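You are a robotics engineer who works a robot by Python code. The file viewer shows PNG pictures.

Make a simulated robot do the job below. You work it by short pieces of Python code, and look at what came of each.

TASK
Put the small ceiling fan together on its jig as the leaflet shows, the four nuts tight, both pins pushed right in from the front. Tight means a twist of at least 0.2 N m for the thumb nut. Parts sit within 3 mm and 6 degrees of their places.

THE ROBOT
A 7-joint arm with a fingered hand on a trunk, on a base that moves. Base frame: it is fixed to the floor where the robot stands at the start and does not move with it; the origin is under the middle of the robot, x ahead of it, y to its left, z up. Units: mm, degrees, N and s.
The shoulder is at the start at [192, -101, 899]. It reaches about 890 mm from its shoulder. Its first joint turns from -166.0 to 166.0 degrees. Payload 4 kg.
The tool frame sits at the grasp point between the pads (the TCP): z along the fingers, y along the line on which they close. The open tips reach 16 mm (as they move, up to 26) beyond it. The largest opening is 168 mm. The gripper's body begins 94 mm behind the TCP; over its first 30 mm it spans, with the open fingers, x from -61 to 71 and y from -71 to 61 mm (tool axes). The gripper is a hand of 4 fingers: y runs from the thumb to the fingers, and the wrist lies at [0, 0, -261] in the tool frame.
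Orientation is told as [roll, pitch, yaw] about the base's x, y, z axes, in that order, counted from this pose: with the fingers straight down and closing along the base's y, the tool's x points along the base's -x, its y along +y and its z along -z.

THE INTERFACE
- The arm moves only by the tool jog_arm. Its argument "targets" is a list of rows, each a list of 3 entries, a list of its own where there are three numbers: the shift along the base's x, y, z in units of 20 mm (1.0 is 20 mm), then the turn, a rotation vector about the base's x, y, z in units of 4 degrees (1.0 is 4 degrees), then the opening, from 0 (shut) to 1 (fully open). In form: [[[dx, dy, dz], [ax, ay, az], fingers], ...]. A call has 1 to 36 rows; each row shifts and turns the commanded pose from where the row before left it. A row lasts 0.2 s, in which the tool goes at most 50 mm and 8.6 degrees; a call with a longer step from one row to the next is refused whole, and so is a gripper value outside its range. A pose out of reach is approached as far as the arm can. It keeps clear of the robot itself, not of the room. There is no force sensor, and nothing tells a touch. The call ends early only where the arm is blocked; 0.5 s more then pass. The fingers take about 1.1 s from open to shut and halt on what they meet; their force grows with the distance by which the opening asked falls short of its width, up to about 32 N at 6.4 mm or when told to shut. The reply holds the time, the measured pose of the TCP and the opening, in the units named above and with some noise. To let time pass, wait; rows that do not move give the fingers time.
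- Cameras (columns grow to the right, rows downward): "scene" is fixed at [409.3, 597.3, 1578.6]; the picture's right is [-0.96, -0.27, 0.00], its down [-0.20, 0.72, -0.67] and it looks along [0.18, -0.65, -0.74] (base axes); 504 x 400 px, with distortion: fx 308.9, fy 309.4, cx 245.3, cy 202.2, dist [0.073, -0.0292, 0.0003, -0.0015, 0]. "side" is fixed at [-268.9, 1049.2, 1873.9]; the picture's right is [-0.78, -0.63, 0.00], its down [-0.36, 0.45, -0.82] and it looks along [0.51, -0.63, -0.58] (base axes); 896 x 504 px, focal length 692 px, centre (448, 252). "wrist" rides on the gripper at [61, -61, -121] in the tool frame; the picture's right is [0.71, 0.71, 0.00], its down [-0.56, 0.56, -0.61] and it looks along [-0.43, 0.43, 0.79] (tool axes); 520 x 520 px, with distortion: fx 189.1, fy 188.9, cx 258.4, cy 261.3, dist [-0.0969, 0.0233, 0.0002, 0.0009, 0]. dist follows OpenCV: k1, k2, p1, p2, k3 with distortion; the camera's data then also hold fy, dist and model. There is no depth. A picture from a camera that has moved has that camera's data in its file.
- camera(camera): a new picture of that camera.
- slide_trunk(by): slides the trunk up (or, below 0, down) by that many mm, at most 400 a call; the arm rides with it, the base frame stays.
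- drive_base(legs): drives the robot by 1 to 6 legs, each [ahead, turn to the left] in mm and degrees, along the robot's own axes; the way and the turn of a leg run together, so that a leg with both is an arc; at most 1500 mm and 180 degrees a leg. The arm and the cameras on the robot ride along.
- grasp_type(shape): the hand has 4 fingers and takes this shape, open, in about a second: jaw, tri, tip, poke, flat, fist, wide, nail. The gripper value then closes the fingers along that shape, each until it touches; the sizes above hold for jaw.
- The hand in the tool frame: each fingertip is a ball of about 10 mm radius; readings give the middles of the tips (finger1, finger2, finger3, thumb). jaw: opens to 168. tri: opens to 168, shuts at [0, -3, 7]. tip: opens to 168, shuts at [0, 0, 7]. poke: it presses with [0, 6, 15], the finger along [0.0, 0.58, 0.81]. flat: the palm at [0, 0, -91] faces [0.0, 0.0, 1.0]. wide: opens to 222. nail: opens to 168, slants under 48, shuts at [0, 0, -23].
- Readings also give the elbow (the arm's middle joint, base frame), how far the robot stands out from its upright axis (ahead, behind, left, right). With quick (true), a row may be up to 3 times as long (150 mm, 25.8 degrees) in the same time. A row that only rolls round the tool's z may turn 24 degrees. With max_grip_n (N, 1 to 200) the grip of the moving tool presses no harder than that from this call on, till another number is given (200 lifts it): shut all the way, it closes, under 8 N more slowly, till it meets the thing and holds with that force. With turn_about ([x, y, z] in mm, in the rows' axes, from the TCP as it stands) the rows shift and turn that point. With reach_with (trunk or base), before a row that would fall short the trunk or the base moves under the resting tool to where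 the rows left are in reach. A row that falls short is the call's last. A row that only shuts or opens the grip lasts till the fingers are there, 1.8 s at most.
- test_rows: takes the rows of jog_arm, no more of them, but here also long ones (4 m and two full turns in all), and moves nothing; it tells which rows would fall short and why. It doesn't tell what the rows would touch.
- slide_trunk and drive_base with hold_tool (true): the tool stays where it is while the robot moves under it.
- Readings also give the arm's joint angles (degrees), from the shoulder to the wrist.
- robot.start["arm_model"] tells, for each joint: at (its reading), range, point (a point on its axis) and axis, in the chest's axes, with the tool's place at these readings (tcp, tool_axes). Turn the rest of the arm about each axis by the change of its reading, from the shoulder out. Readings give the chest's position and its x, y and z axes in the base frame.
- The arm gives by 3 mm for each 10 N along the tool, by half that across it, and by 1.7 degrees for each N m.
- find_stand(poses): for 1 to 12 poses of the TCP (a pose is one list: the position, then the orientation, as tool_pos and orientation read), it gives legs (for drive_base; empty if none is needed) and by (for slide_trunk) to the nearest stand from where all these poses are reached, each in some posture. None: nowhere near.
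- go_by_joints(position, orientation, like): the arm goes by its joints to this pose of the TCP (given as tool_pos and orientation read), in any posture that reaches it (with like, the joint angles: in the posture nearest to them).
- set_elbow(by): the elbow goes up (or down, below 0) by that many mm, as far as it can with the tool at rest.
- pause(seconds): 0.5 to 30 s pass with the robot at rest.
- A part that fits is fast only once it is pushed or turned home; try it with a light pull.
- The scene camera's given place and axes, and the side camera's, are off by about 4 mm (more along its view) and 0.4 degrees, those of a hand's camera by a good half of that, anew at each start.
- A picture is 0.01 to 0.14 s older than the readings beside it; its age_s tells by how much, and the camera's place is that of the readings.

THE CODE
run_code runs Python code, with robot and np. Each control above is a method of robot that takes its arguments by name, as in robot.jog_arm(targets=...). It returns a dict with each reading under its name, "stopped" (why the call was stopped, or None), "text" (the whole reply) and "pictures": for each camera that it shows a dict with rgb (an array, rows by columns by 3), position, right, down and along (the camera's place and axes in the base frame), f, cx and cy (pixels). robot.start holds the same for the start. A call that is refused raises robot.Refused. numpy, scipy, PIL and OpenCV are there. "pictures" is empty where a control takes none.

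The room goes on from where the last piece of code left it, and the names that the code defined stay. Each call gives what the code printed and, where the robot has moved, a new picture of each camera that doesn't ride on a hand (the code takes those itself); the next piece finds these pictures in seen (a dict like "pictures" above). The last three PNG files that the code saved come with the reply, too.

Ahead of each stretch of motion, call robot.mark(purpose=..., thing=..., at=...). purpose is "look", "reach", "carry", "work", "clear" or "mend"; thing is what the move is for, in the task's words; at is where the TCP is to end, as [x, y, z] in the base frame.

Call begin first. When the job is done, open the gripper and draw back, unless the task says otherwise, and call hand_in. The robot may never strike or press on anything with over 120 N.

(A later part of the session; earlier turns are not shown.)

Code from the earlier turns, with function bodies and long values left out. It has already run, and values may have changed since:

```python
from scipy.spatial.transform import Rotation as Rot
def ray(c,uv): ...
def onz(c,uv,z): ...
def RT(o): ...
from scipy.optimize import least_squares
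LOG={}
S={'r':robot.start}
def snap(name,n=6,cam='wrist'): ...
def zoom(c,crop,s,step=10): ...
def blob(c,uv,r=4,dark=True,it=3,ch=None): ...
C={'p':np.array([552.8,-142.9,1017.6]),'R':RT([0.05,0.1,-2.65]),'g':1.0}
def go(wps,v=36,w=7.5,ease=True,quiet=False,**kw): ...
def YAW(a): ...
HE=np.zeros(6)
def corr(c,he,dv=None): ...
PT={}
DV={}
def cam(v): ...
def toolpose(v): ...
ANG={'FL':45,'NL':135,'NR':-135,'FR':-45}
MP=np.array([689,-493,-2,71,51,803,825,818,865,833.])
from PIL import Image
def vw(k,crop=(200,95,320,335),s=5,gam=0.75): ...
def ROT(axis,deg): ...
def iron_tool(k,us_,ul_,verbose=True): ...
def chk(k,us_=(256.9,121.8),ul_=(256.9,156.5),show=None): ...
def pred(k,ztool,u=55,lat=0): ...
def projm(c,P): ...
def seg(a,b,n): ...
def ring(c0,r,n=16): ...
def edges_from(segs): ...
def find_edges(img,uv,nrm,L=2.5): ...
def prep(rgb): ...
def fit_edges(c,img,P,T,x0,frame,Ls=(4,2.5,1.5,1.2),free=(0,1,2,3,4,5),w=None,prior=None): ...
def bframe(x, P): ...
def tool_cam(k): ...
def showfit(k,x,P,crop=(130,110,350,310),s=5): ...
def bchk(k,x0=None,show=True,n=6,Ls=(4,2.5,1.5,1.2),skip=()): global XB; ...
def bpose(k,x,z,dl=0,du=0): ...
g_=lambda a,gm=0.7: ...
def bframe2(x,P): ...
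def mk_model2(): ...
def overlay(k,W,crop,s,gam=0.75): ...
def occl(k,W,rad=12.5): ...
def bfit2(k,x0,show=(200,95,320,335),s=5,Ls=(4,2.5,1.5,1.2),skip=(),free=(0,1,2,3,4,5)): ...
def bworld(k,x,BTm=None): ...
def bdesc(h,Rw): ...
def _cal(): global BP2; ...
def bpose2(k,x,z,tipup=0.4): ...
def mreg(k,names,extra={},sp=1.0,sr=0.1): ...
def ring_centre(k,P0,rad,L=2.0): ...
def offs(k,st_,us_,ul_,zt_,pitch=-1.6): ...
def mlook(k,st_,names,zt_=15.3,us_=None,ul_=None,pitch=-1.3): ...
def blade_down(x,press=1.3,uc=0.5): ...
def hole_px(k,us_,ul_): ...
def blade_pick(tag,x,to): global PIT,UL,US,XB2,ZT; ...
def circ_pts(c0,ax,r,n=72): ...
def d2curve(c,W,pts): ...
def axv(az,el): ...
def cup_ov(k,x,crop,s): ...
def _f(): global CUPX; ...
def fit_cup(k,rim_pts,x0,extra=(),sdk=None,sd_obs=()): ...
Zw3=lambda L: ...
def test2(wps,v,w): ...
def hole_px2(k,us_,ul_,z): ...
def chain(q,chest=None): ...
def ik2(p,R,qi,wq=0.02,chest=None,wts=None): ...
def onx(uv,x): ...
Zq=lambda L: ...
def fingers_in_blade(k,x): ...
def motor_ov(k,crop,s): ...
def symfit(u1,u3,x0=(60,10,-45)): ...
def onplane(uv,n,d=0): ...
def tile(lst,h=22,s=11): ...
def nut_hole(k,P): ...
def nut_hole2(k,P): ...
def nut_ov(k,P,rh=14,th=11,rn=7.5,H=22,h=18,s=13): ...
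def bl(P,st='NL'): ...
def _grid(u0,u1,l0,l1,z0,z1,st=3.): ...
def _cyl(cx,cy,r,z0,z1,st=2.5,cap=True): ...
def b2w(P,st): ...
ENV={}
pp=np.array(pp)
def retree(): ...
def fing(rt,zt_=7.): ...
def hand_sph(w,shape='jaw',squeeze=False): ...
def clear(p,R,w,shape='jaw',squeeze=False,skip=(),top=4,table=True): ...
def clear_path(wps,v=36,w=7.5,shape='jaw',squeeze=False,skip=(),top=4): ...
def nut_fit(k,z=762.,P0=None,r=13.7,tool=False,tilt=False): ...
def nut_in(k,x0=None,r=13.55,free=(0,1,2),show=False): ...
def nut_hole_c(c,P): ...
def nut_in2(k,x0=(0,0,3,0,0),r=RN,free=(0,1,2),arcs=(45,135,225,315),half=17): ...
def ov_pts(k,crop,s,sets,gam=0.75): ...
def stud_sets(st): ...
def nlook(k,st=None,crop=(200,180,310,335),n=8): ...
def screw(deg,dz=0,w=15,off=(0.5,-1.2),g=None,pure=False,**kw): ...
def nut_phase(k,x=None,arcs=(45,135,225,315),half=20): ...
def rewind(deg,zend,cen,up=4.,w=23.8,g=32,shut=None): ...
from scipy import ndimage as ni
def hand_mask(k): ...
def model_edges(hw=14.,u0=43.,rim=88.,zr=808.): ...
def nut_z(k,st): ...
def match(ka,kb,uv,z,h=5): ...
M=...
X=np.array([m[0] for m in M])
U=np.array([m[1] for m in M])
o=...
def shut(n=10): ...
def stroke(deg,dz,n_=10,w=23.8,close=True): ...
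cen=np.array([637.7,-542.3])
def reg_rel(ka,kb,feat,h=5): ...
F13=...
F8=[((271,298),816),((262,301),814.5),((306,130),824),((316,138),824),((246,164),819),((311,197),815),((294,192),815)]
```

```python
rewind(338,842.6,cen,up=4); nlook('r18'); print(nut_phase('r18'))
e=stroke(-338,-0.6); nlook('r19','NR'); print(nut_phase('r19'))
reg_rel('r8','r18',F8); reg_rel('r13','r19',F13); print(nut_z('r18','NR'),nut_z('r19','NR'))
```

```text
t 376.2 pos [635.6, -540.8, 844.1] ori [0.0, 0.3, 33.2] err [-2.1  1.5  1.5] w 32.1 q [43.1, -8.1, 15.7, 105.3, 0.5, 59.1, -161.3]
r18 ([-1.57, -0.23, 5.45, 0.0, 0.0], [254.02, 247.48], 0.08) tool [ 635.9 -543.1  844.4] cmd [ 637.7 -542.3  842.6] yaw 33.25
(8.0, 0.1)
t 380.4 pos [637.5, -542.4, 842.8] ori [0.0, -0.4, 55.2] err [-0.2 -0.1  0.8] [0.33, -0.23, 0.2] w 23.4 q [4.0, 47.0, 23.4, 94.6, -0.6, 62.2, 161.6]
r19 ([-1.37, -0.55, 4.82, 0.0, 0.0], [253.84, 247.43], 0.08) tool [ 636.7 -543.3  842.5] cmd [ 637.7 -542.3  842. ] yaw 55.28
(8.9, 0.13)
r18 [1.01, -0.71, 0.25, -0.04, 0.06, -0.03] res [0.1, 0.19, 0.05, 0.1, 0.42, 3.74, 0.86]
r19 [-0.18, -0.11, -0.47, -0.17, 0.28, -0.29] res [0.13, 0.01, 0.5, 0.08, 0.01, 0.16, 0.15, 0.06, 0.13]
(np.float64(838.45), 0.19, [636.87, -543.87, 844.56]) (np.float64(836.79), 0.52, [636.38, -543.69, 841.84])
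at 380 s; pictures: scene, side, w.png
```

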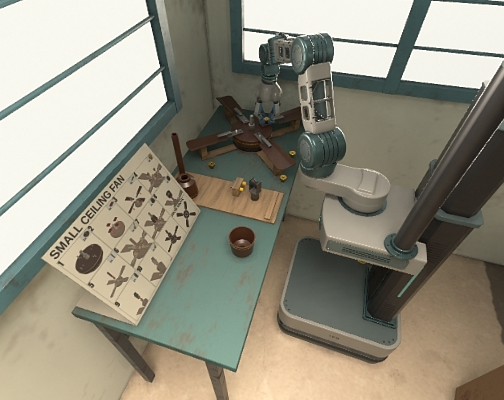

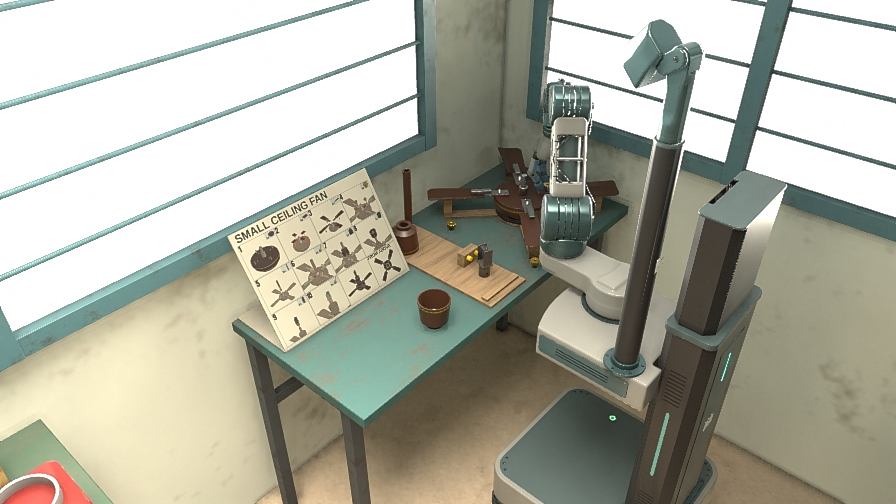

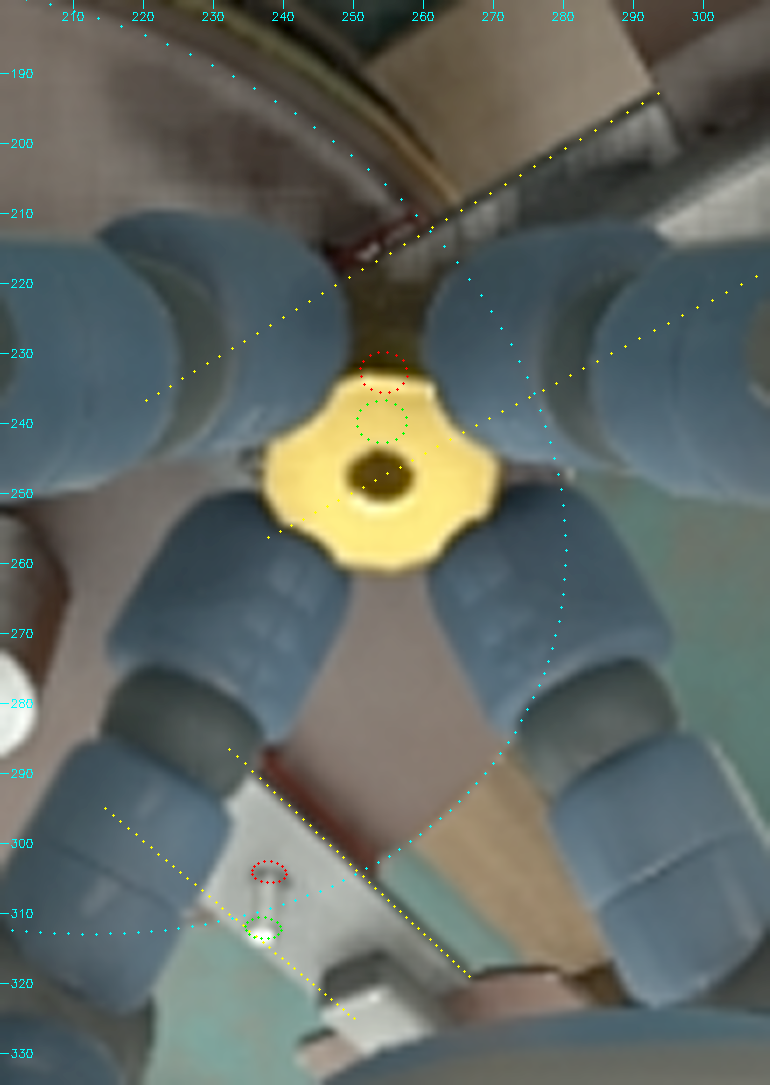

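```python
def lean(st,th):  # wrist leans outward, away from the spindle
    an=np.radians(ANG[st]+MP[2]); return Rot.from_rotvec(np.radians(th)*np.array([-np.sin(an),np.cos(an),0])).as_matrix()
def sweep(st,z,w,th,yaws=np.arange(0,90,5)):
    best={}
    for y in yaws:
        R=lean(st,th)@YAW(y); p=np.r_[PT['s'+st][:2],z-7]-R@[0,0,7.]
        for d,k,n in clear(p,R,w,top=4,table=False):
            if k not in best or d<best[k][0]: best[k]=(d,k,int(y))
    return sorted(best.values())[:3]
print(lean('NR',3)@[0,0,1])
for th in (0,2,3,4):
    print(th,'shut 841.5',sweep('NR',841.5,20.4,th),'| open 846.5',sweep('NR',846.5,32,th),'| open 842 at yaw 18',sweep('NR',842,32,th,[18]))
```

```text
[-0. -0.  1.]
0 shut 841.5 [(-0.7, 'spindle', 45), (3.2, 'ribNR', 40), (7.5, 'bladeNR', 0)] | open 846.5 [(2.4, 'spindle', 45), (3.0, 'ribNR', 35), (12.5, 'bladeNR', 10)] | open 842 at yaw 18 [(1.9, 'ribNR', 18), (8.1, 'bladeNR', 18), (13.4, 'spindle', 18)]
2 shut 841.5 [(1.9, 'spindle', 45), (2.7, 'ribNR', 40), (6.9, 'bladeNR', 25)] | open 846.5 [(2.3, 'ribNR', 40), (4.5, 'spindle', 45), (11.6, 'bladeNR', 35)] | open 842 at yaw 18 [(1.6, 'ribNR', 18), (7.4, 'bladeNR', 18), (13.7, 'motor', 18)]
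3 shut 841.5 [(2.4, 'ribNR', 45), (3.2, 'spindle', 45), (6.5, 'bladeNR', 25)] | open 846.5 [(2.0, 'ribNR', 40), (5.5, 'spindle', 45), (11.2, 'bladeNR', 30)] | open 842 at yaw 18 [(1.6, 'ribNR', 18), (7.0, 'bladeNR', 18), (13.5, 'motor', 18)]
4 shut 841.5 [(2.2, 'ribNR', 40), (4.5, 'spindle', 45), (6.2, 'bladeNR', 25)] | open 846.5 [(1.7, 'ribNR', 40), (6.6, 'spindle', 45), (10.8, 'bladeNR', 30)] | open 842 at yaw 18 [(1.4, 'ribNR', 18), (6.6, 'bladeNR', 18), (13.3, 'motor', 18)]
at 380 s; pictures: none, as the robot has not moved
```

```python
def cyaw(): return np.degrees(np.arctan2(-C['R'][0,1],C['R'][1,1]))
def rewind2(st,deg,zend,cen,th=3.,up=4.5,w=23.8,g=32):
    p0_,R=C['p'].copy(),C['R'].copy(); G=g/168.; L=lean(st,th); ax=L@[0,0,1.]
    # roll angle about the present axis
    a0=-R[:,2]; Lp=Rot.from_rotvec(np.cross([0,0,1.],a0)).as_matrix(); Ry=Lp.T@R; y=np.degrees(np.arctan2(-Ry[0,1],Ry[1,1]))
    R1=L@YAW(y+5); pe=np.r_[cen,zend-7]+7*ax; q=pe+[0,0,up]
    rows=[[[0,0,0],[0,0,0],G],[((q-p0_)/20).tolist(),(np.degrees(Rot.from_matrix(R1@R.T).as_rotvec())/4).tolist(),G]]
    n=int(np.ceil((deg-10)/w)); rows+=[[[0,0,0],(ax*(deg-10)/n/4).tolist(),G]]*n
    rows.append([[0,0,-up/20],(ax*5/4).tolist(),G])
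    r=robot.jog_arm(targets=rows); S['r']=r; C['p'],C['R'],C['g']=pe,L@YAW(y+deg),G
    rep(r)
def rep(r):
    if r['stopped']: print('STOPPED',r['text'])
    er=np.degrees(Rot.from_matrix(RT(r['orientation'])@C['R'].T).as_rotvec())
    print('t',r['time_s'],'pos',r['tool_pos'],'ori',r['orientation'],'err',np.array(r['tool_pos'])-C['p'],np.round(er,2).tolist(),'w',r['grip_width'],'q',r['joint angles']); return er[2]
def stroke2(deg,dz,n_=10,w=23.8,close=True):
    ax=-C['R'][:,2]; rows=[[[0,0,0],[0,0,0],0.0]] if close else []
    n=int(np.ceil((abs(deg)-10)/w)); rows+=[[[0,0,dz/40],(-ax*5/4).tolist(),0.]]+[[[0,0,0],(ax*(deg+10)/n/4).tolist(),0.]]*n+[[[0,0,dz/40],(-ax*5/4).tolist(),0.]]
    r=robot.jog_arm(targets=rows,max_grip_n=n_); S['r']=r; C['p']=C['p']+[0,0,dz]; C['R']=Rot.from_rotvec(ax*np.radians(deg)).as_matrix()@C['R']; C['g']=0.
    return rep(r)
rewind2('NR',323,842.0,cen); nlook('r20'); print(nut_phase('r20'))
e=stroke2(-160,-0.3); nlook('r21','NR'); print(nut_phase('r21'))
```

```text
t 385.0 pos [636.7, -542.0, 842.4] ori [1.1, -2.8, 17.9] err [-0.7  0.6  0.4] [-0.14, -0.14, -0.08] w 33.0 q [38.7, 1.8, 15.2, 106.2, -5.8, 58.1, -146.3]
r20 ([-4.39, -5.5, 5.28, 0.0, 0.0], [246.61, 245.78], 0.17) tool [ 635.6 -543.3  843.7] cmd [ 637.4 -542.6  842. ] yaw 18.09
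(-7.0, 0.11)
t 387.6 pos [635.6, -541.7, 843.2] ori [-0.3, 3.0, -141.7] err [-1.8  0.9  1.5] [0.03, 0.01, 0.31] w 27.6 q [19.4, 29.3, 18.0, 102.1, -5.7, 59.9, 5.2]
r21 ([0.59, -5.23, 6.69, 0.0, 0.0], [251.57, 241.4], 0.29) tool [ 636.2 -544.5  844.2] cmd [ 637.4 -542.6  841.7] yaw -141.70
(-14.6, 0.23)
at 388 s; pictures: scene, side, w.png
```

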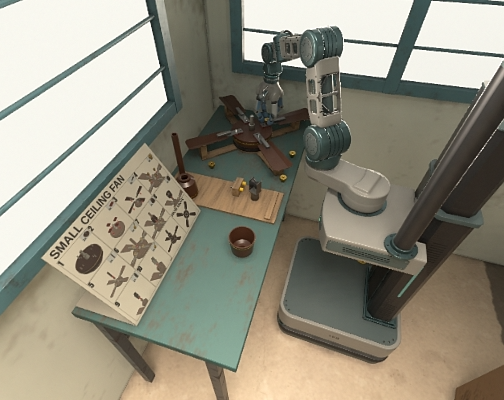

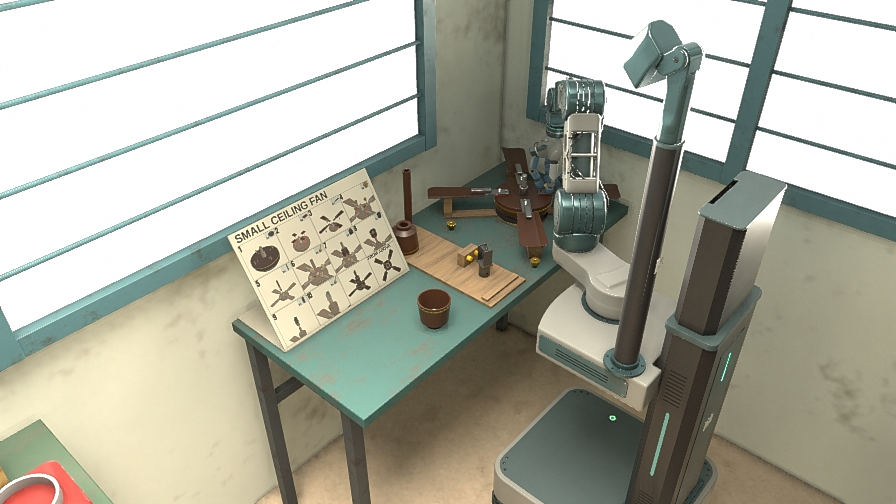

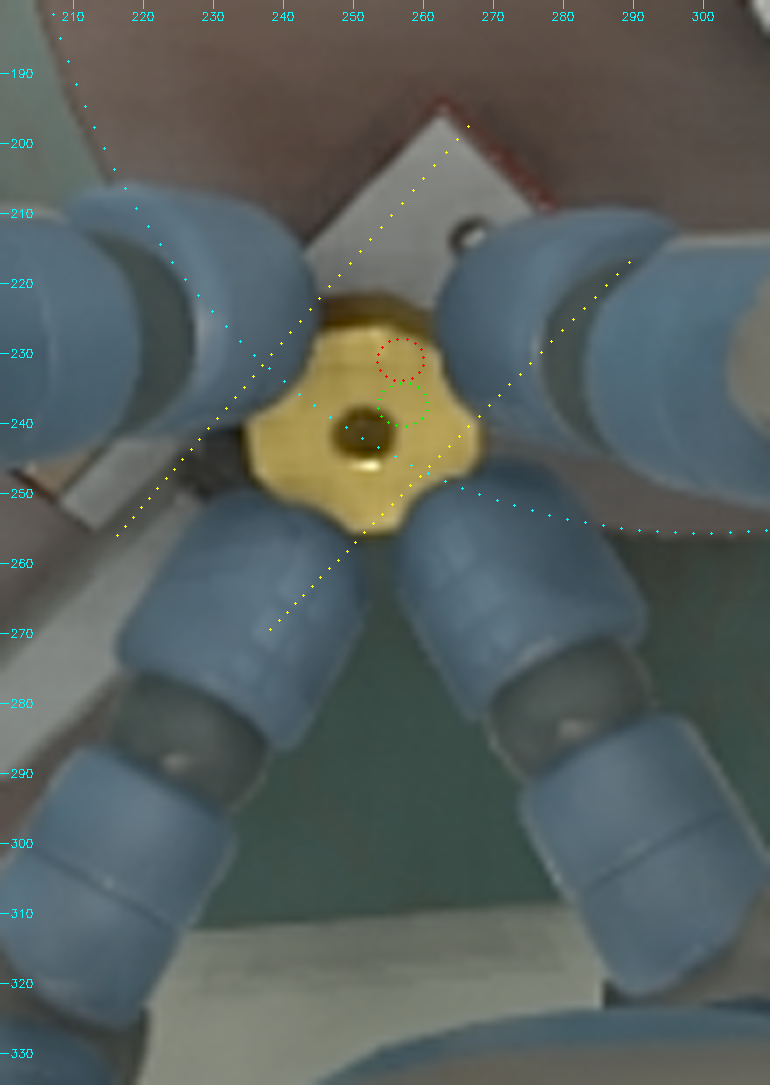

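```python
snap('sd2',n=10,cam='side'); snap('sc2',n=10,cam='scene')
Image.fromarray(np.vstack([zoom(LOG[k],(410,140,640,280),5) for k in ('sd1','sd2')])).save('w.png')
Image.fromarray(np.hstack([vw('r12',(100,0,420,340),2),vw('r21',(100,0,420,340),2)])).save('w2.png')
Image.fromarray(np.hstack([vw('r18',(100,0,420,340),2),vw('r20',(100,0,420,340),2)])).save('w3.png')
print(S['r']['fingertips'],LOG['r20']['read']['fingertips'],LOG['r18']['read']['fingertips'])
```

```text
[[20.1, -0.3, 8.2], [-0.2, 13.0, 4.5], [-18.2, 0.3, 3.3], [-0.4, -25.3, 6.0]] [[26.2, 1.0, 6.4], [0.3, 24.4, 6.4], [-24.7, 0.1, 6.8], [-0.5, -26.0, 7.1]] [[25.5, -0.3, 6.0], [-0.2, 25.4, 6.7], [-25.4, 0.0, 6.6], [-0.5, -24.4, 5.8]]
at 388 s; pictures: w.png, w2.png, w3.png
```

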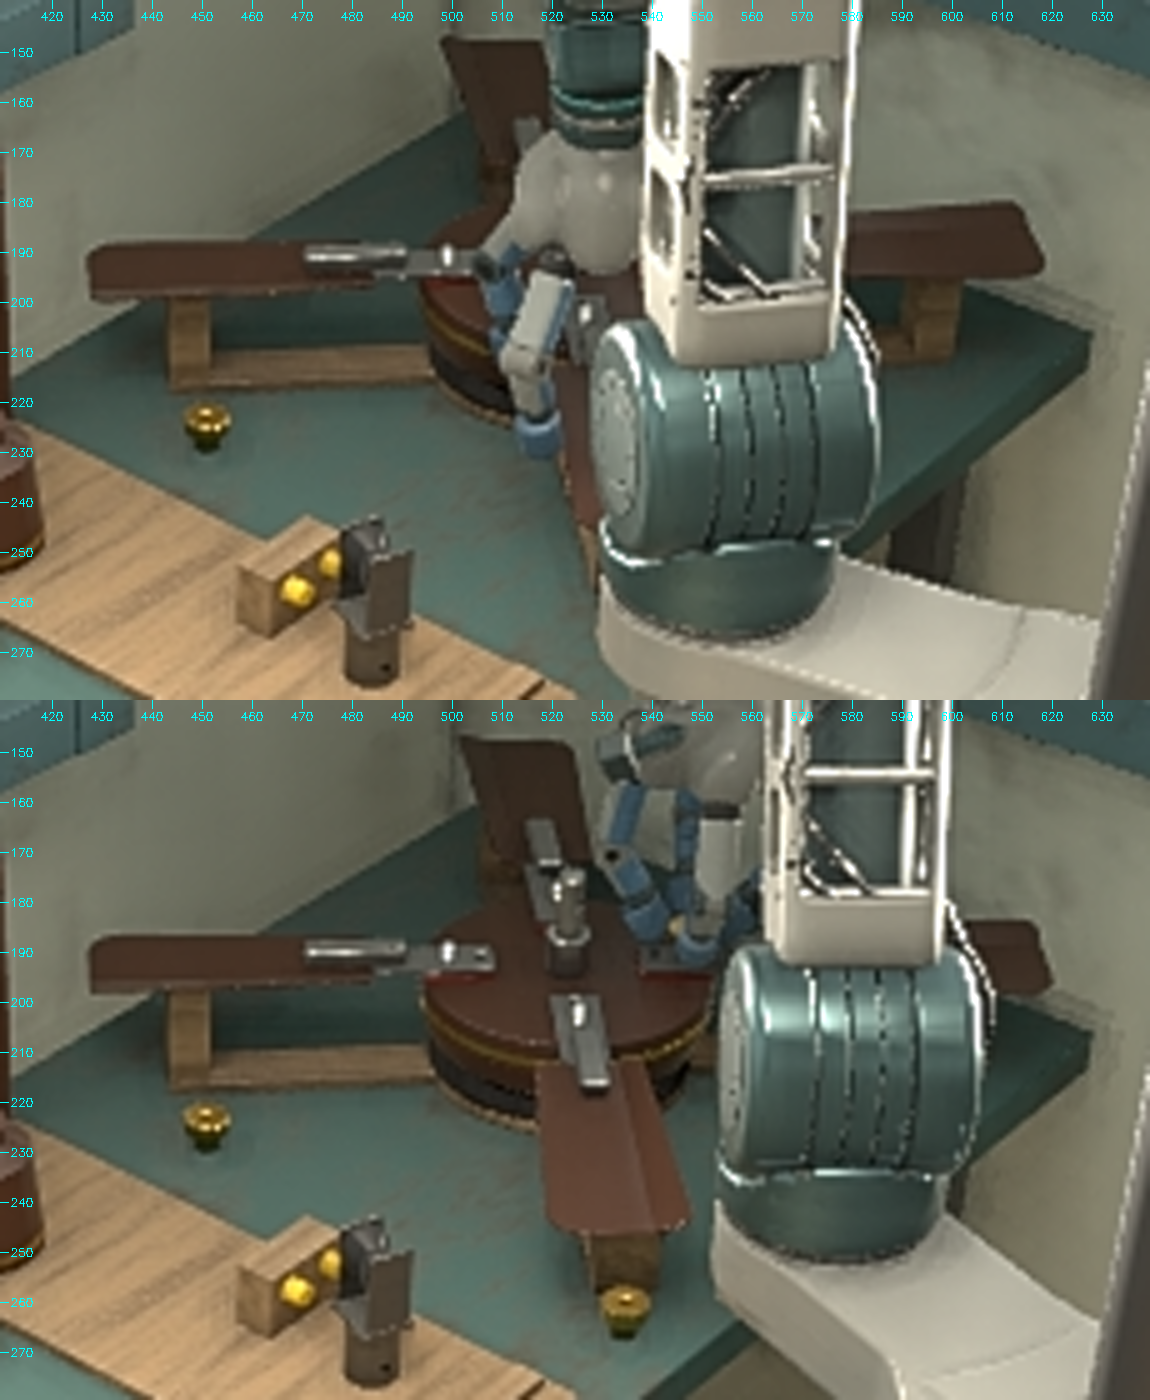

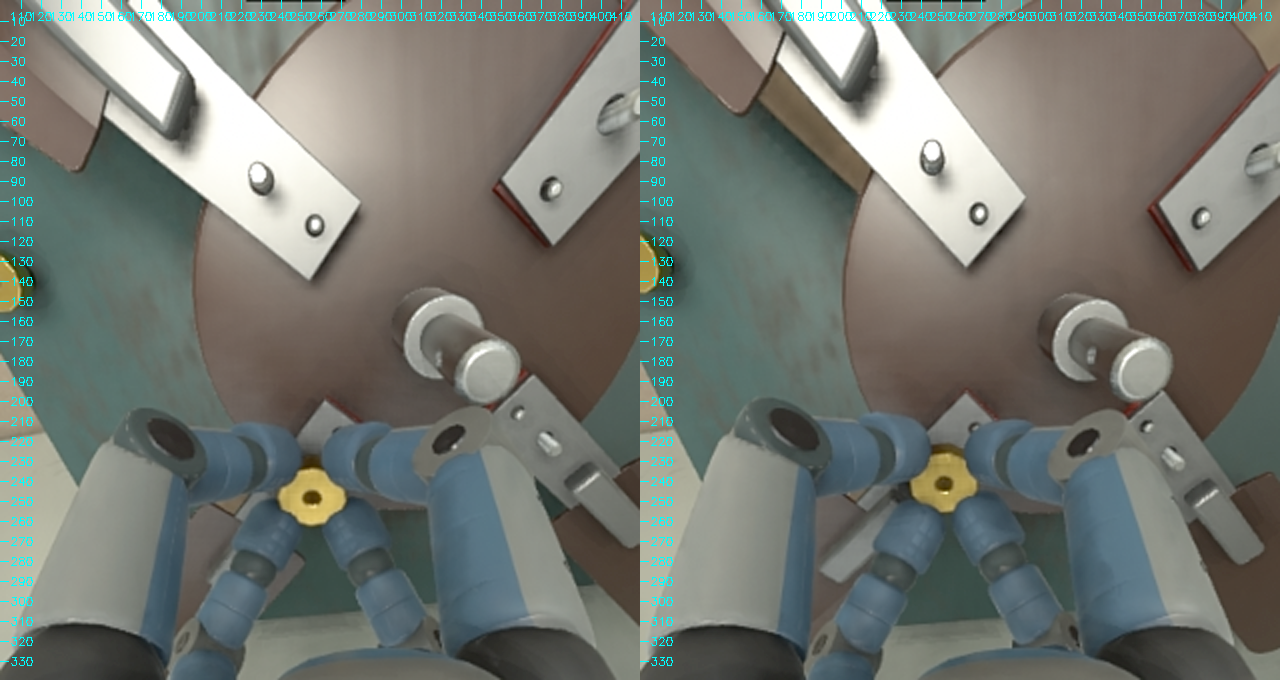

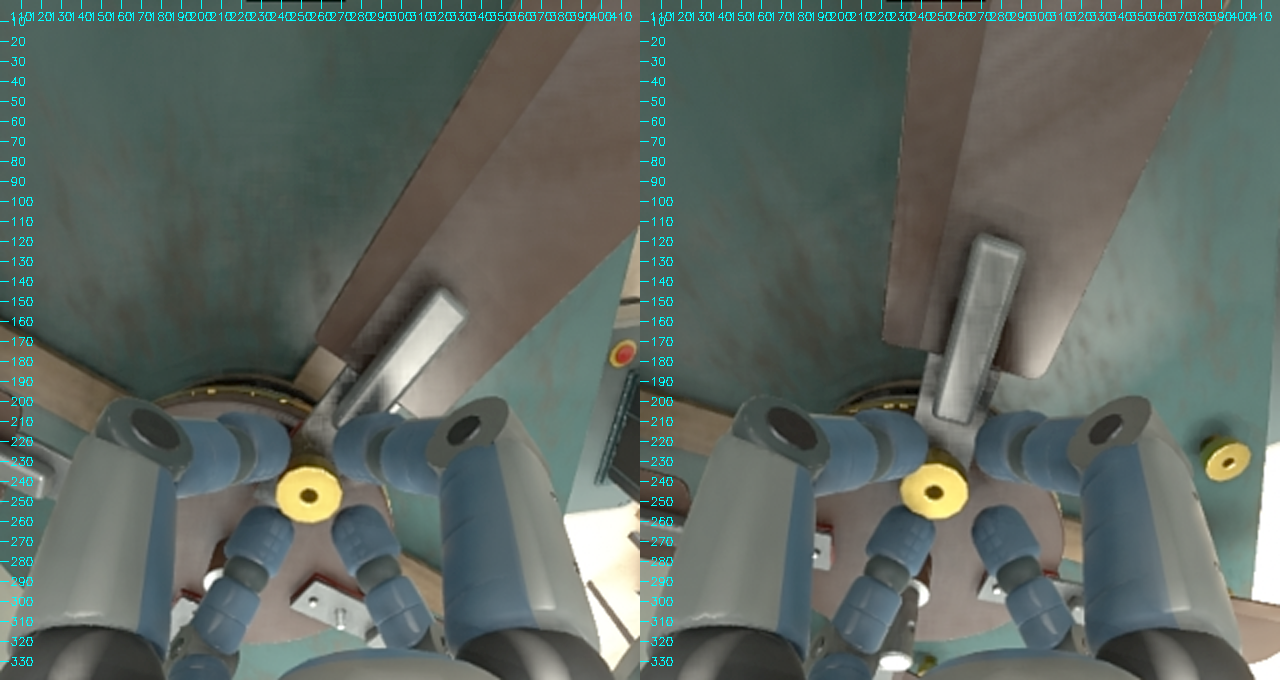

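```python
TH0=float(MP[2])
ENVB={'blade':np.vstack([pp,_grid(44,118,-13,13,812,814.5)]),'rib':np.vstack([_grid(98.3,157,-8,8,815,823,2),_grid(100,156,-6.3,6.3,823,825,2)])}
def rot_pts(th):
    D={}
    for st in ANG:
        an=np.radians(ANG[st]+th); e=np.array([np.cos(an),np.sin(an)])
        D['s'+st]=np.r_[MP[:2]+MP[3]*e,826.4]; D['g'+st]=np.r_[MP[:2]+MP[4]*e,819.]; D['h'+st]=np.r_[MP[:2]+MP[3]*e,814.5]
    return D
NUTS_ON={}
def set_rotor(th):
    MP[2]=th; PT.update(rot_pts(th))
    for st in ANG:
        ENV['blade'+st]=b2w(ENVB['blade'],st); ENV['rib'+st]=b2w(ENVB['rib'],st)
        if st in NUTS_ON: ENV['nut'+st]=_cyl(*PT['s'+st][:2],13.4,826,NUTS_ON[st],2)
    retree()
def rotor_fit(k,obs,sp=1.2,sr=0.12,sth=20):
    def f(x):
        D=dict(PT); D.update(rot_pts(x[6])); X=np.array([D[n] for n in obs]); U=np.array(list(obs.values()),float)
        return np.r_[x[:3]/sp,x[3:6]/sr,(x[6]-MP[2])/sth,((projm(corr(LOG[k],HE,x[:6]),X)-U)/0.4).ravel()]
    o=least_squares(f,np.r_[np.zeros(6),MP[2]],loss='soft_l1'); DV[k]=o.x[:6]; print('rotor',k,np.round(o.x,2).tolist(),np.round(o.fun[7:]*0.4,1).tolist()); return o.x[6]
c=cam('r21')
obs={n:blob(c,uv,r=r_,dark=False) for n,uv,r_ in [('sNL',(245.7,75.5),5),('gNL',(269.3,106.5),3),('gFL',(381.3,109),3),('gFR',(353.8,214),2.5)]}
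obs['spin']=np.array([350.5,184.5]); print(obs)
th=rotor_fit('r21',obs)
c=cam('r12'); o2={n:blob(c,uv,r=r_,dark=False) for n,uv,r_ in [('sNL',(229.5,87),5),('gNL',(257,112.5),3),('gFL',(376,94),3),('gFR',(359.5,207),2.5)]}; o2['spin']=np.array([344.5,185.5]); rotor_fit('r12',o2)
set_rotor(th)
Image.fromarray(ov_pts('r21',(170,40,430,290),4,sum([stud_sets(s) for s in ANG],[]))).save('w.png')
print(nut_z('r21','NR'),nut_z('r12','NR'),PT['sNR'])
```

```text
{'sNL': array([245.5,  74.9]), 'gNL': array([269.5, 106.2]), 'gFL': array([382.1, 108. ]), 'gFR': array([354. , 213.4]), 'spin': array([350.5, 184.5])}
rotor r21 [0.84, 0.19, -0.29, 0.04, 0.01, 0.01, -5.74] [0.2, -0.0, -0.1, -0.3, -0.6, -0.1, 0.2, -0.2, 0.1, 0.5]
rotor r12 [0.92, -0.54, 0.03, 0.04, -0.09, 0.0, -1.78] [0.3, -0.1, 0.1, -0.2, -0.2, -0.2, 0.3, -0.1, -0.3, 0.8]
(np.float64(837.93), 0.21, [637.02, -544.21, 843.86]) (np.float64(844.75), 3.48, [637.73, -542.64, 843.52]) [ 634.9 -539.2  826.4]
at 388 s; pictures: w.png
```

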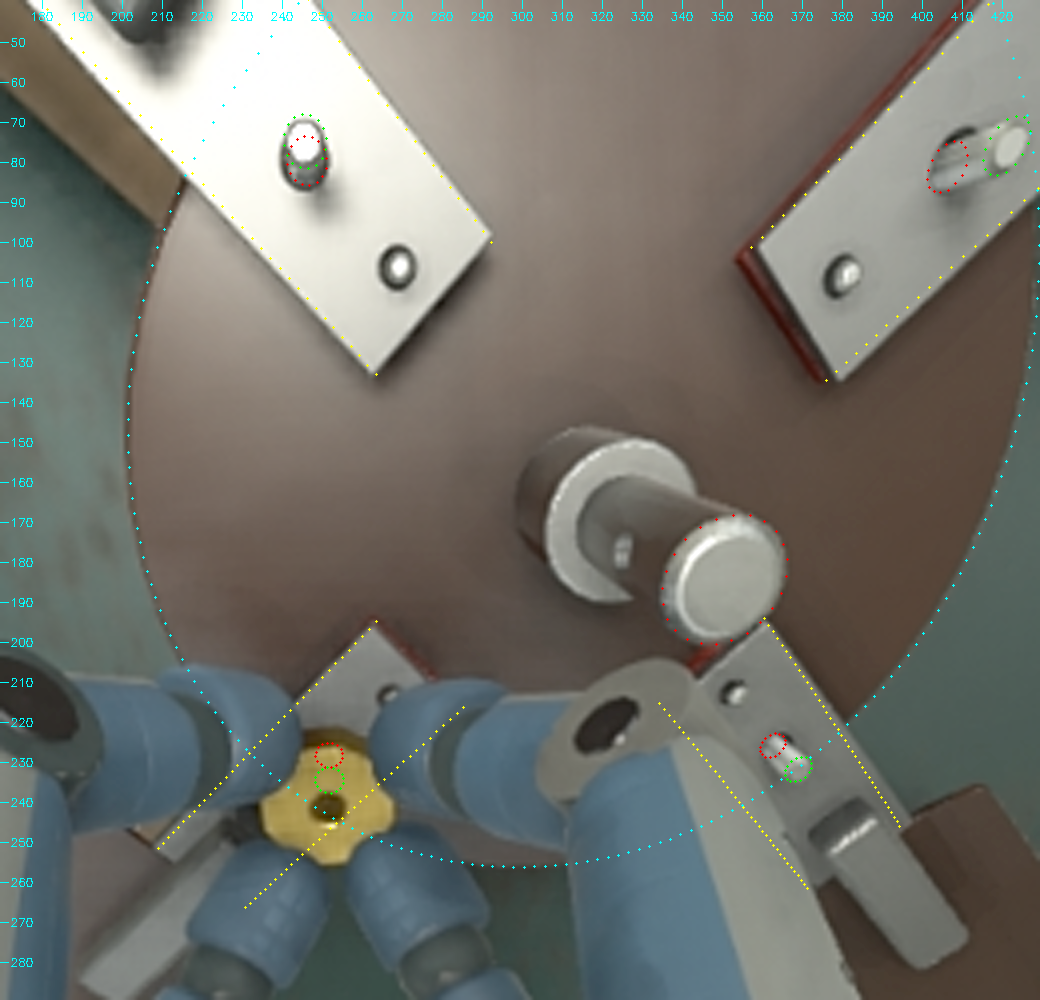

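```python
robot.mark(purpose='mend',thing='thumb nut',at=[635,-539,842])
p_,R_=toolpose('r21'); off=R_.T@(np.r_[PT['sNR'][:2],837.9]-p_); print(off)
def about(off,deg,dz=0,w=8.):
    ax=-C['R'][:,2]; n=int(np.ceil(abs(deg)/w)); c0=C['p']+C['R']@off; out=[]
    for i in range(1,n+1):
        R=Rot.from_rotvec(ax*np.radians(deg*i/n)).as_matrix()@C['R']; out.append(dict(p=c0-R@off+[0,0,dz*i/n],R=R))
    return out
go(about(off,-40,1.2),w=8.3,ease=False,max_grip_n=10)
d=C['R']@np.r_[off[:2],0]
go([dict(d=[0,0,0],g=30,n=1),dict(d=d,g=34,n=2),dict(d=[0,0,0],n=2)],ease=False)
nlook('r22','NR'); print(nut_phase('r22'),S['r']['fingertips'])
```

```text
[ 1.2 -5.3  6. ]
t 389.1 pos [631.2, -543.8, 844.0] ori [-2.3, 1.9, 178.1] err [-2.6 -0.9  1.3] [0.2 0.2 0.1] w 27.6 q [15.7, 35.2, 18.8, 100.8, -5.9, 60.9, 43.6] cz 977.7
t 390.7 pos [632.9, -539.6, 844.5] ori [-2.1, 2.1, 177.6] err [-2.2 -1.9  1.5] [-0.   0.  -0.4] w 30.4 q [15.1, 35.2, 18.4, 101.3, -5.8, 60.5, 44.4] cz 978.9
r22 ([0.34, -0.95, 6.95, 0.0, 0.0], [254.82, 244.46], 0.34) tool [ 632.5 -539.5  844.3] cmd [ 635.1 -537.7  843. ] yaw 177.68
(14.1, 0.21) [[25.3, -0.1, 8.7], [0.1, 18.8, 5.6], [-18.3, -0.3, 2.4], [-0.4, -25.3, 6.0]]
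at 391 s; pictures: scene, side, w.png
```

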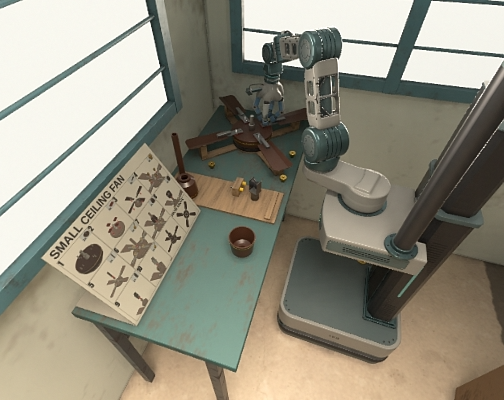

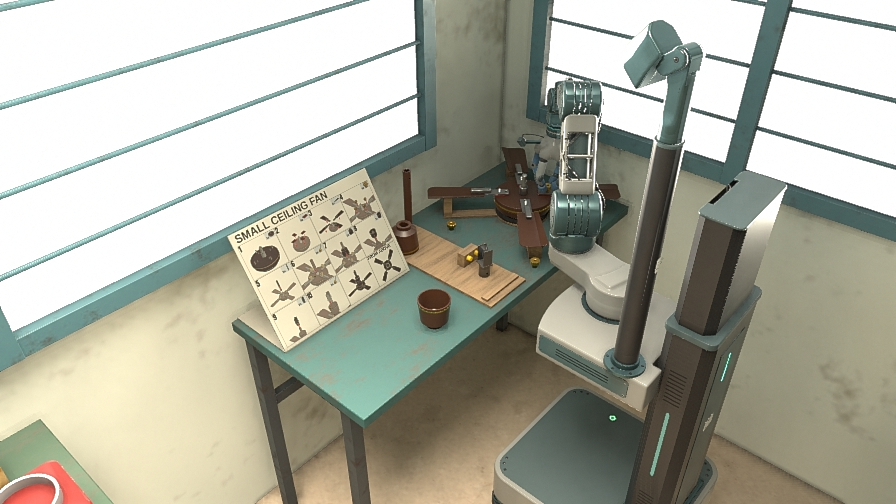

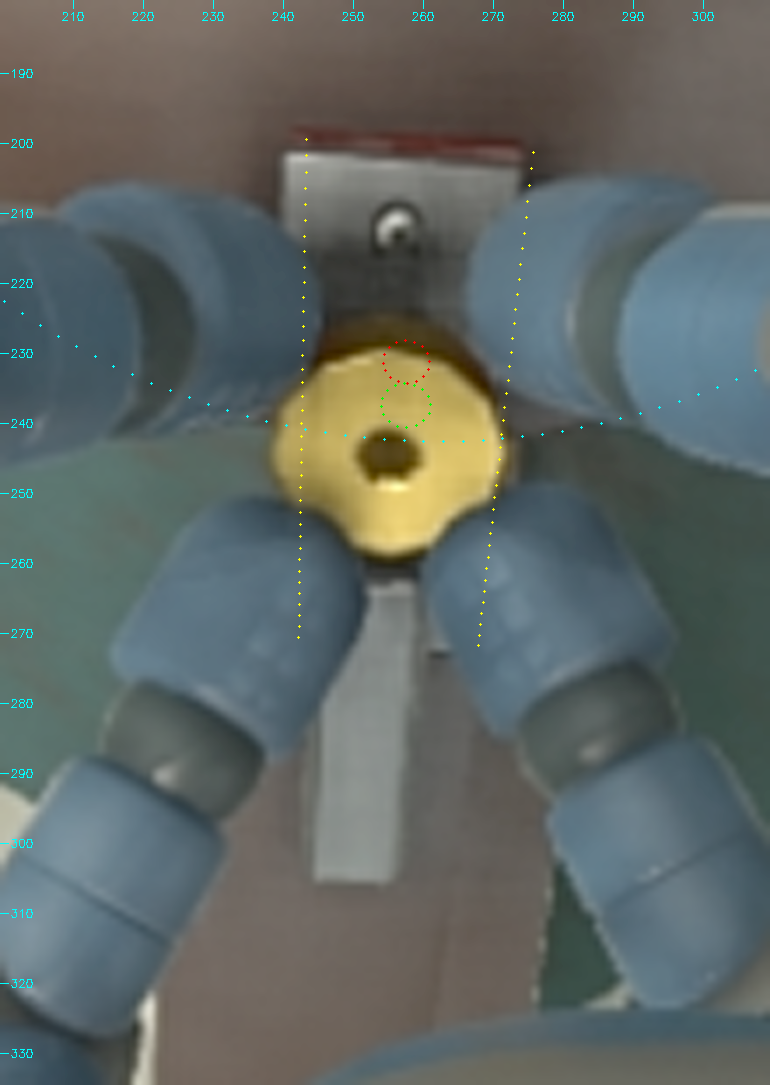

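```python
go([dict(d=[0,0,7.5],n=2),dict(d=[0,0,0],n=2)],ease=False)
nlook('r23','NR'); print(nut_phase('r23'),S['r']['fingertips'])
Image.fromarray(vw('r23',(60,0,460,340),3)).save('w2.png')
```

```text
t 392.0 pos [633.0, -539.6, 851.1] ori [-2.1, 2.1, 178.0] err [-2.1 -1.9  0.6] [-0.  0.  0.] w 29.6 q [15.2, 35.1, 17.7, 101.0, -6.2, 61.5, 44.4] cz 978.9
r23 ([-1.86, 1.17, 17.46, 0.0, 0.0], [255.44, 241.39], 0.23) tool [ 632.  -538.6  851.4] cmd [ 635.1 -537.7  850.5] yaw 177.95
(-13.8, 0.26) [[25.3, -0.1, 8.7], [0.6, 13.6, 3.3], [-14.7, -0.5, 0.8], [-0.4, -25.3, 6.0]]
at 392 s; pictures: scene, side, w.png, w2.png
```

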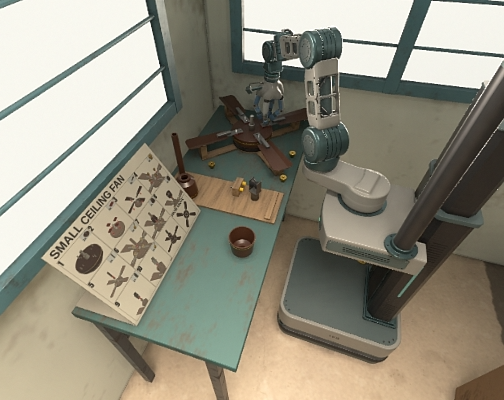

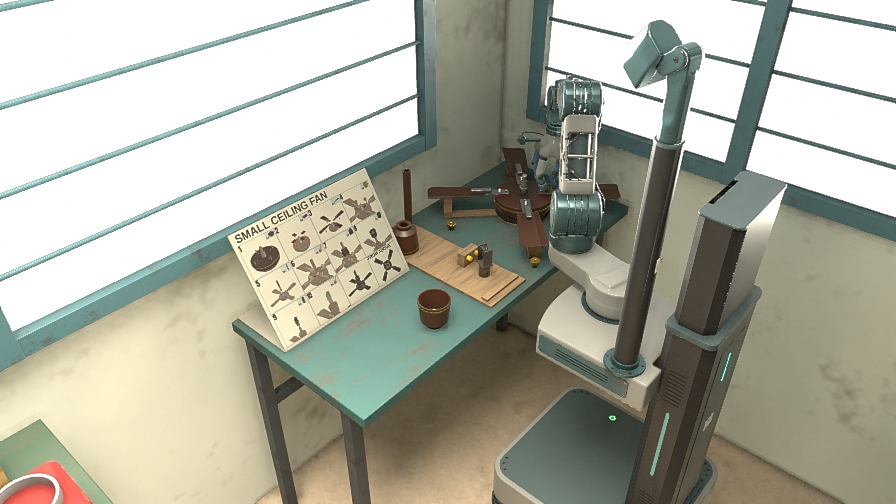

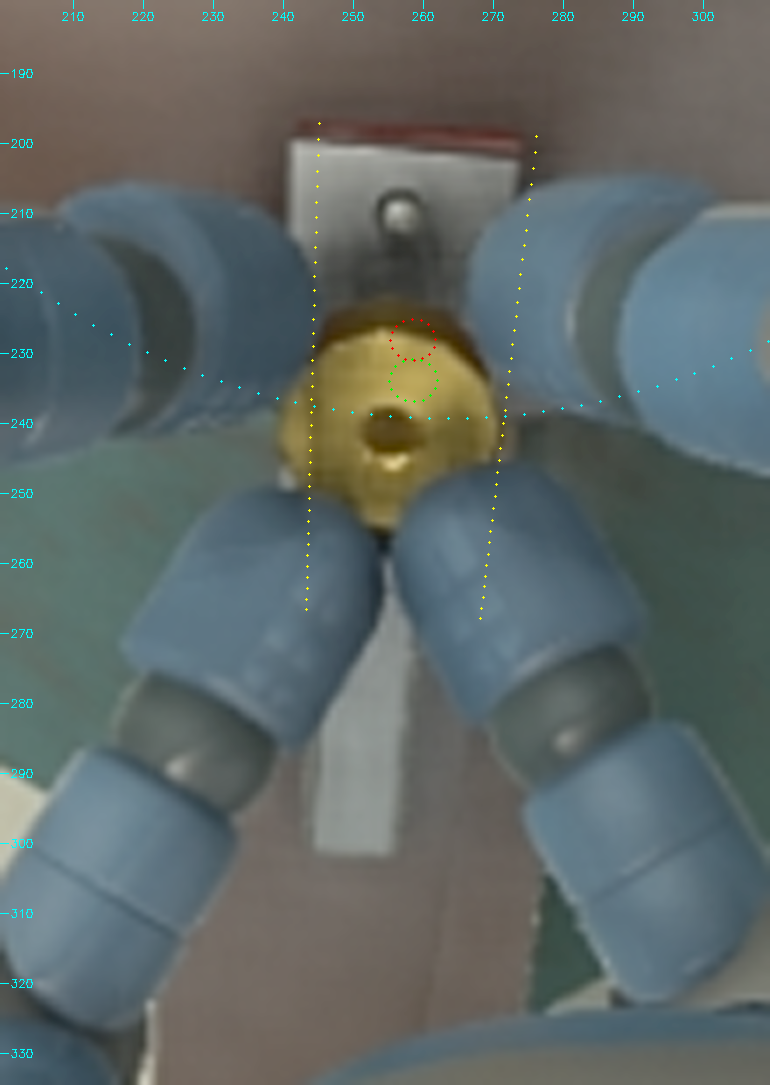

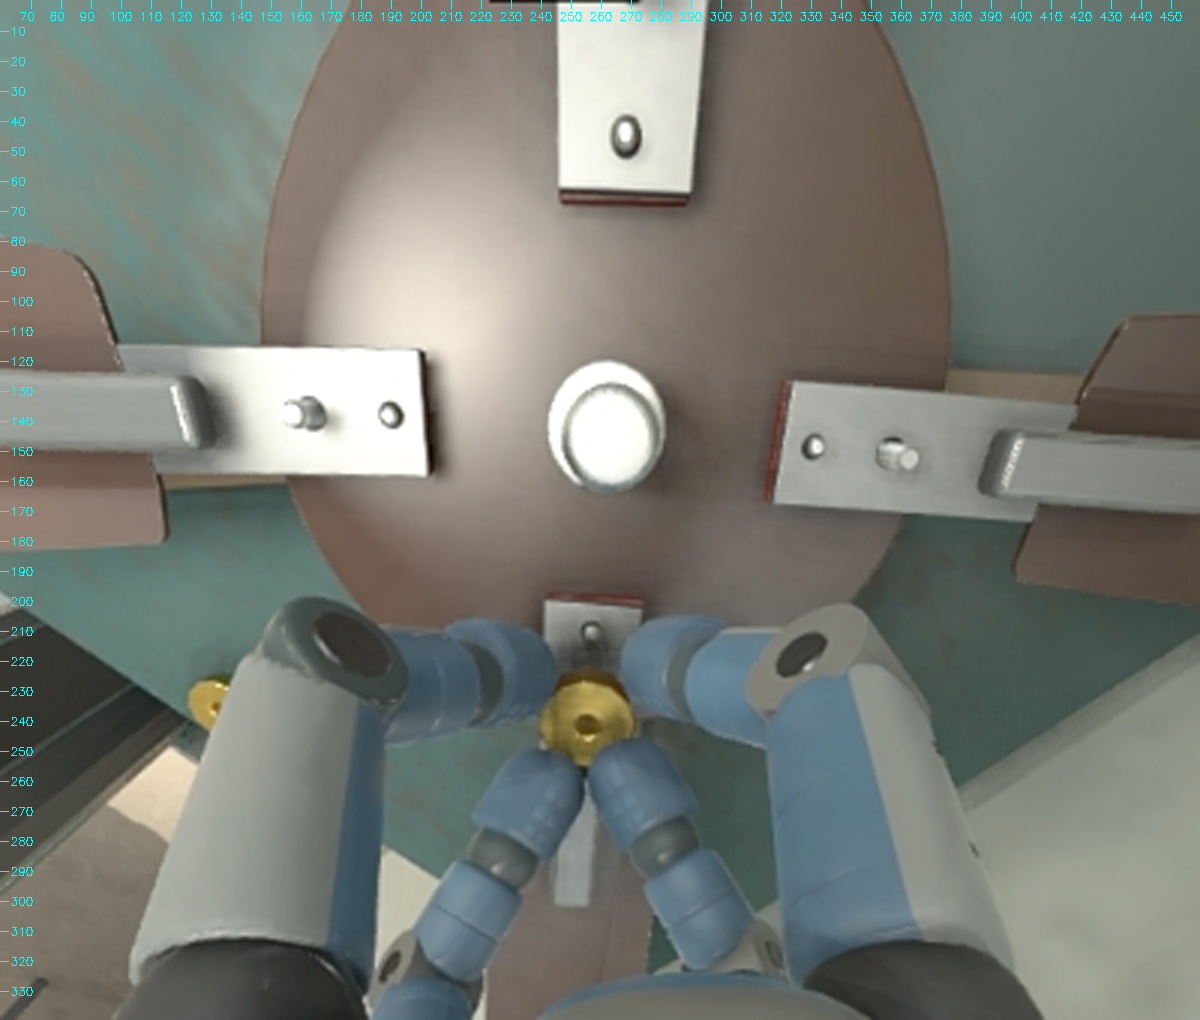

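```python
go([dict(d=[0,0,0],g=44,n=1),dict(d=[0,0,0],n=2)],ease=False)
nlook('r24','NR'); print(nut_phase('r24'),S['r']['fingertips'])
def auto_rotor(k,names=None,spin=True,r_s=3.0,r_g=2.0):
    DV[k]=np.zeros(6); m=hand_mask(k)
    for it in range(2):
        c=cam(k); obs={}
        for n in (names or [a+st for st in ANG for a in 'sg' if not(a=='s' and st in NUTS_ON)]):
            uv=projm(c,PT[n])[0]
            if not(12<uv[0]<508 and 12<uv[1]<320) or m[int(uv[1])-3:int(uv[1])+4,int(uv[0])-3:int(uv[0])+4].any(): continue
            dist=np.linalg.norm(PT[n]-c['position']); obs[n]=blob(c,uv,r=max(2.5,(r_g if n[0]=='g' else r_s)*189/dist*(1.9 if it==0 else 1.4)),dark=False)
        uv=projm(c,PT['spin'])[0]
        if spin and 20<uv[0]<500 and 20<uv[1]<300 and not m[int(uv[1])-12:int(uv[1])+13,int(uv[0])-12:int(uv[0])+13].any():
            P,T_=ring((0,0,0),8,32); x=fit_edges(c,prep(c['rgb']),P,T_,np.r_[PT['spin'][:2],1.],lambda x,Q:Q*x[2]+np.r_[x[:2],871.5],Ls=(4,2,1.5),free=(0,1,2))[0]
            obs['spin']=projm(c,np.r_[x[:2],872.5])[0]
        th=rotor_fit(k,obs); set_rotor(th)
    print(list(obs)); return th
NUTS_ON['NR']=838.
auto_rotor('r24'); print(nut_z('r24','NR'),PT['sNR'])
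Image.fromarray(ov_pts('r24',(140,20,400,290),4,sum([stud_sets(s) for s in ANG],[]))).save('w.png')
```

```text
t 393.0 pos [633.3, -537.6, 850.1] ori [-2.3, 2.1, 178.0] err [-1.8  0.1 -0.4] [0.2 0.  0. ] w 43.6 q [15.2, 35.2, 17.7, 101.1, -6.3, 61.5, 44.3] cz 978.9
r24 ([0.73, 0.37, 10.83, 0.0, 0.0], [256.55, 242.47], 0.25) tool [ 632.7 -537.6  849.2] cmd [ 635.1 -537.7  850.5] yaw 178.19
(12.8, 0.15) [[32.3, -0.1, 7.4], [-0.7, 31.9, 7.5], [-31.1, 0.7, 6.0], [-0.6, -32.8, 7.9]]
rotor r24 [1.28, -1.26, 2.57, -0.1, -0.03, 0.0, -6.2] [0.5, -0.1, 2.0, 0.1, -3.5, 1.8, -0.2, -0.0, 1.4, 1.2, -0.8, -0.5, -0.1, -0.3]
rotor r24 [1.37, -1.36, 1.02, -0.05, -0.2, 0.0, -5.55] [-1.0, -0.3, 0.9, -0.2, 0.3, -0.2, 0.0, 0.9, 1.8, 1.2, -0.4, -0.6, -0.1, 0.3]
['gFL', 'sNL', 'gNL', 'gNR', 'sFR', 'gFR', 'spin']
(np.float64(837.71), 0.19, [634.51, -539.07, 850.07]) [ 635.  -539.3  826.4]
at 393 s; pictures: scene, side, w.png
```

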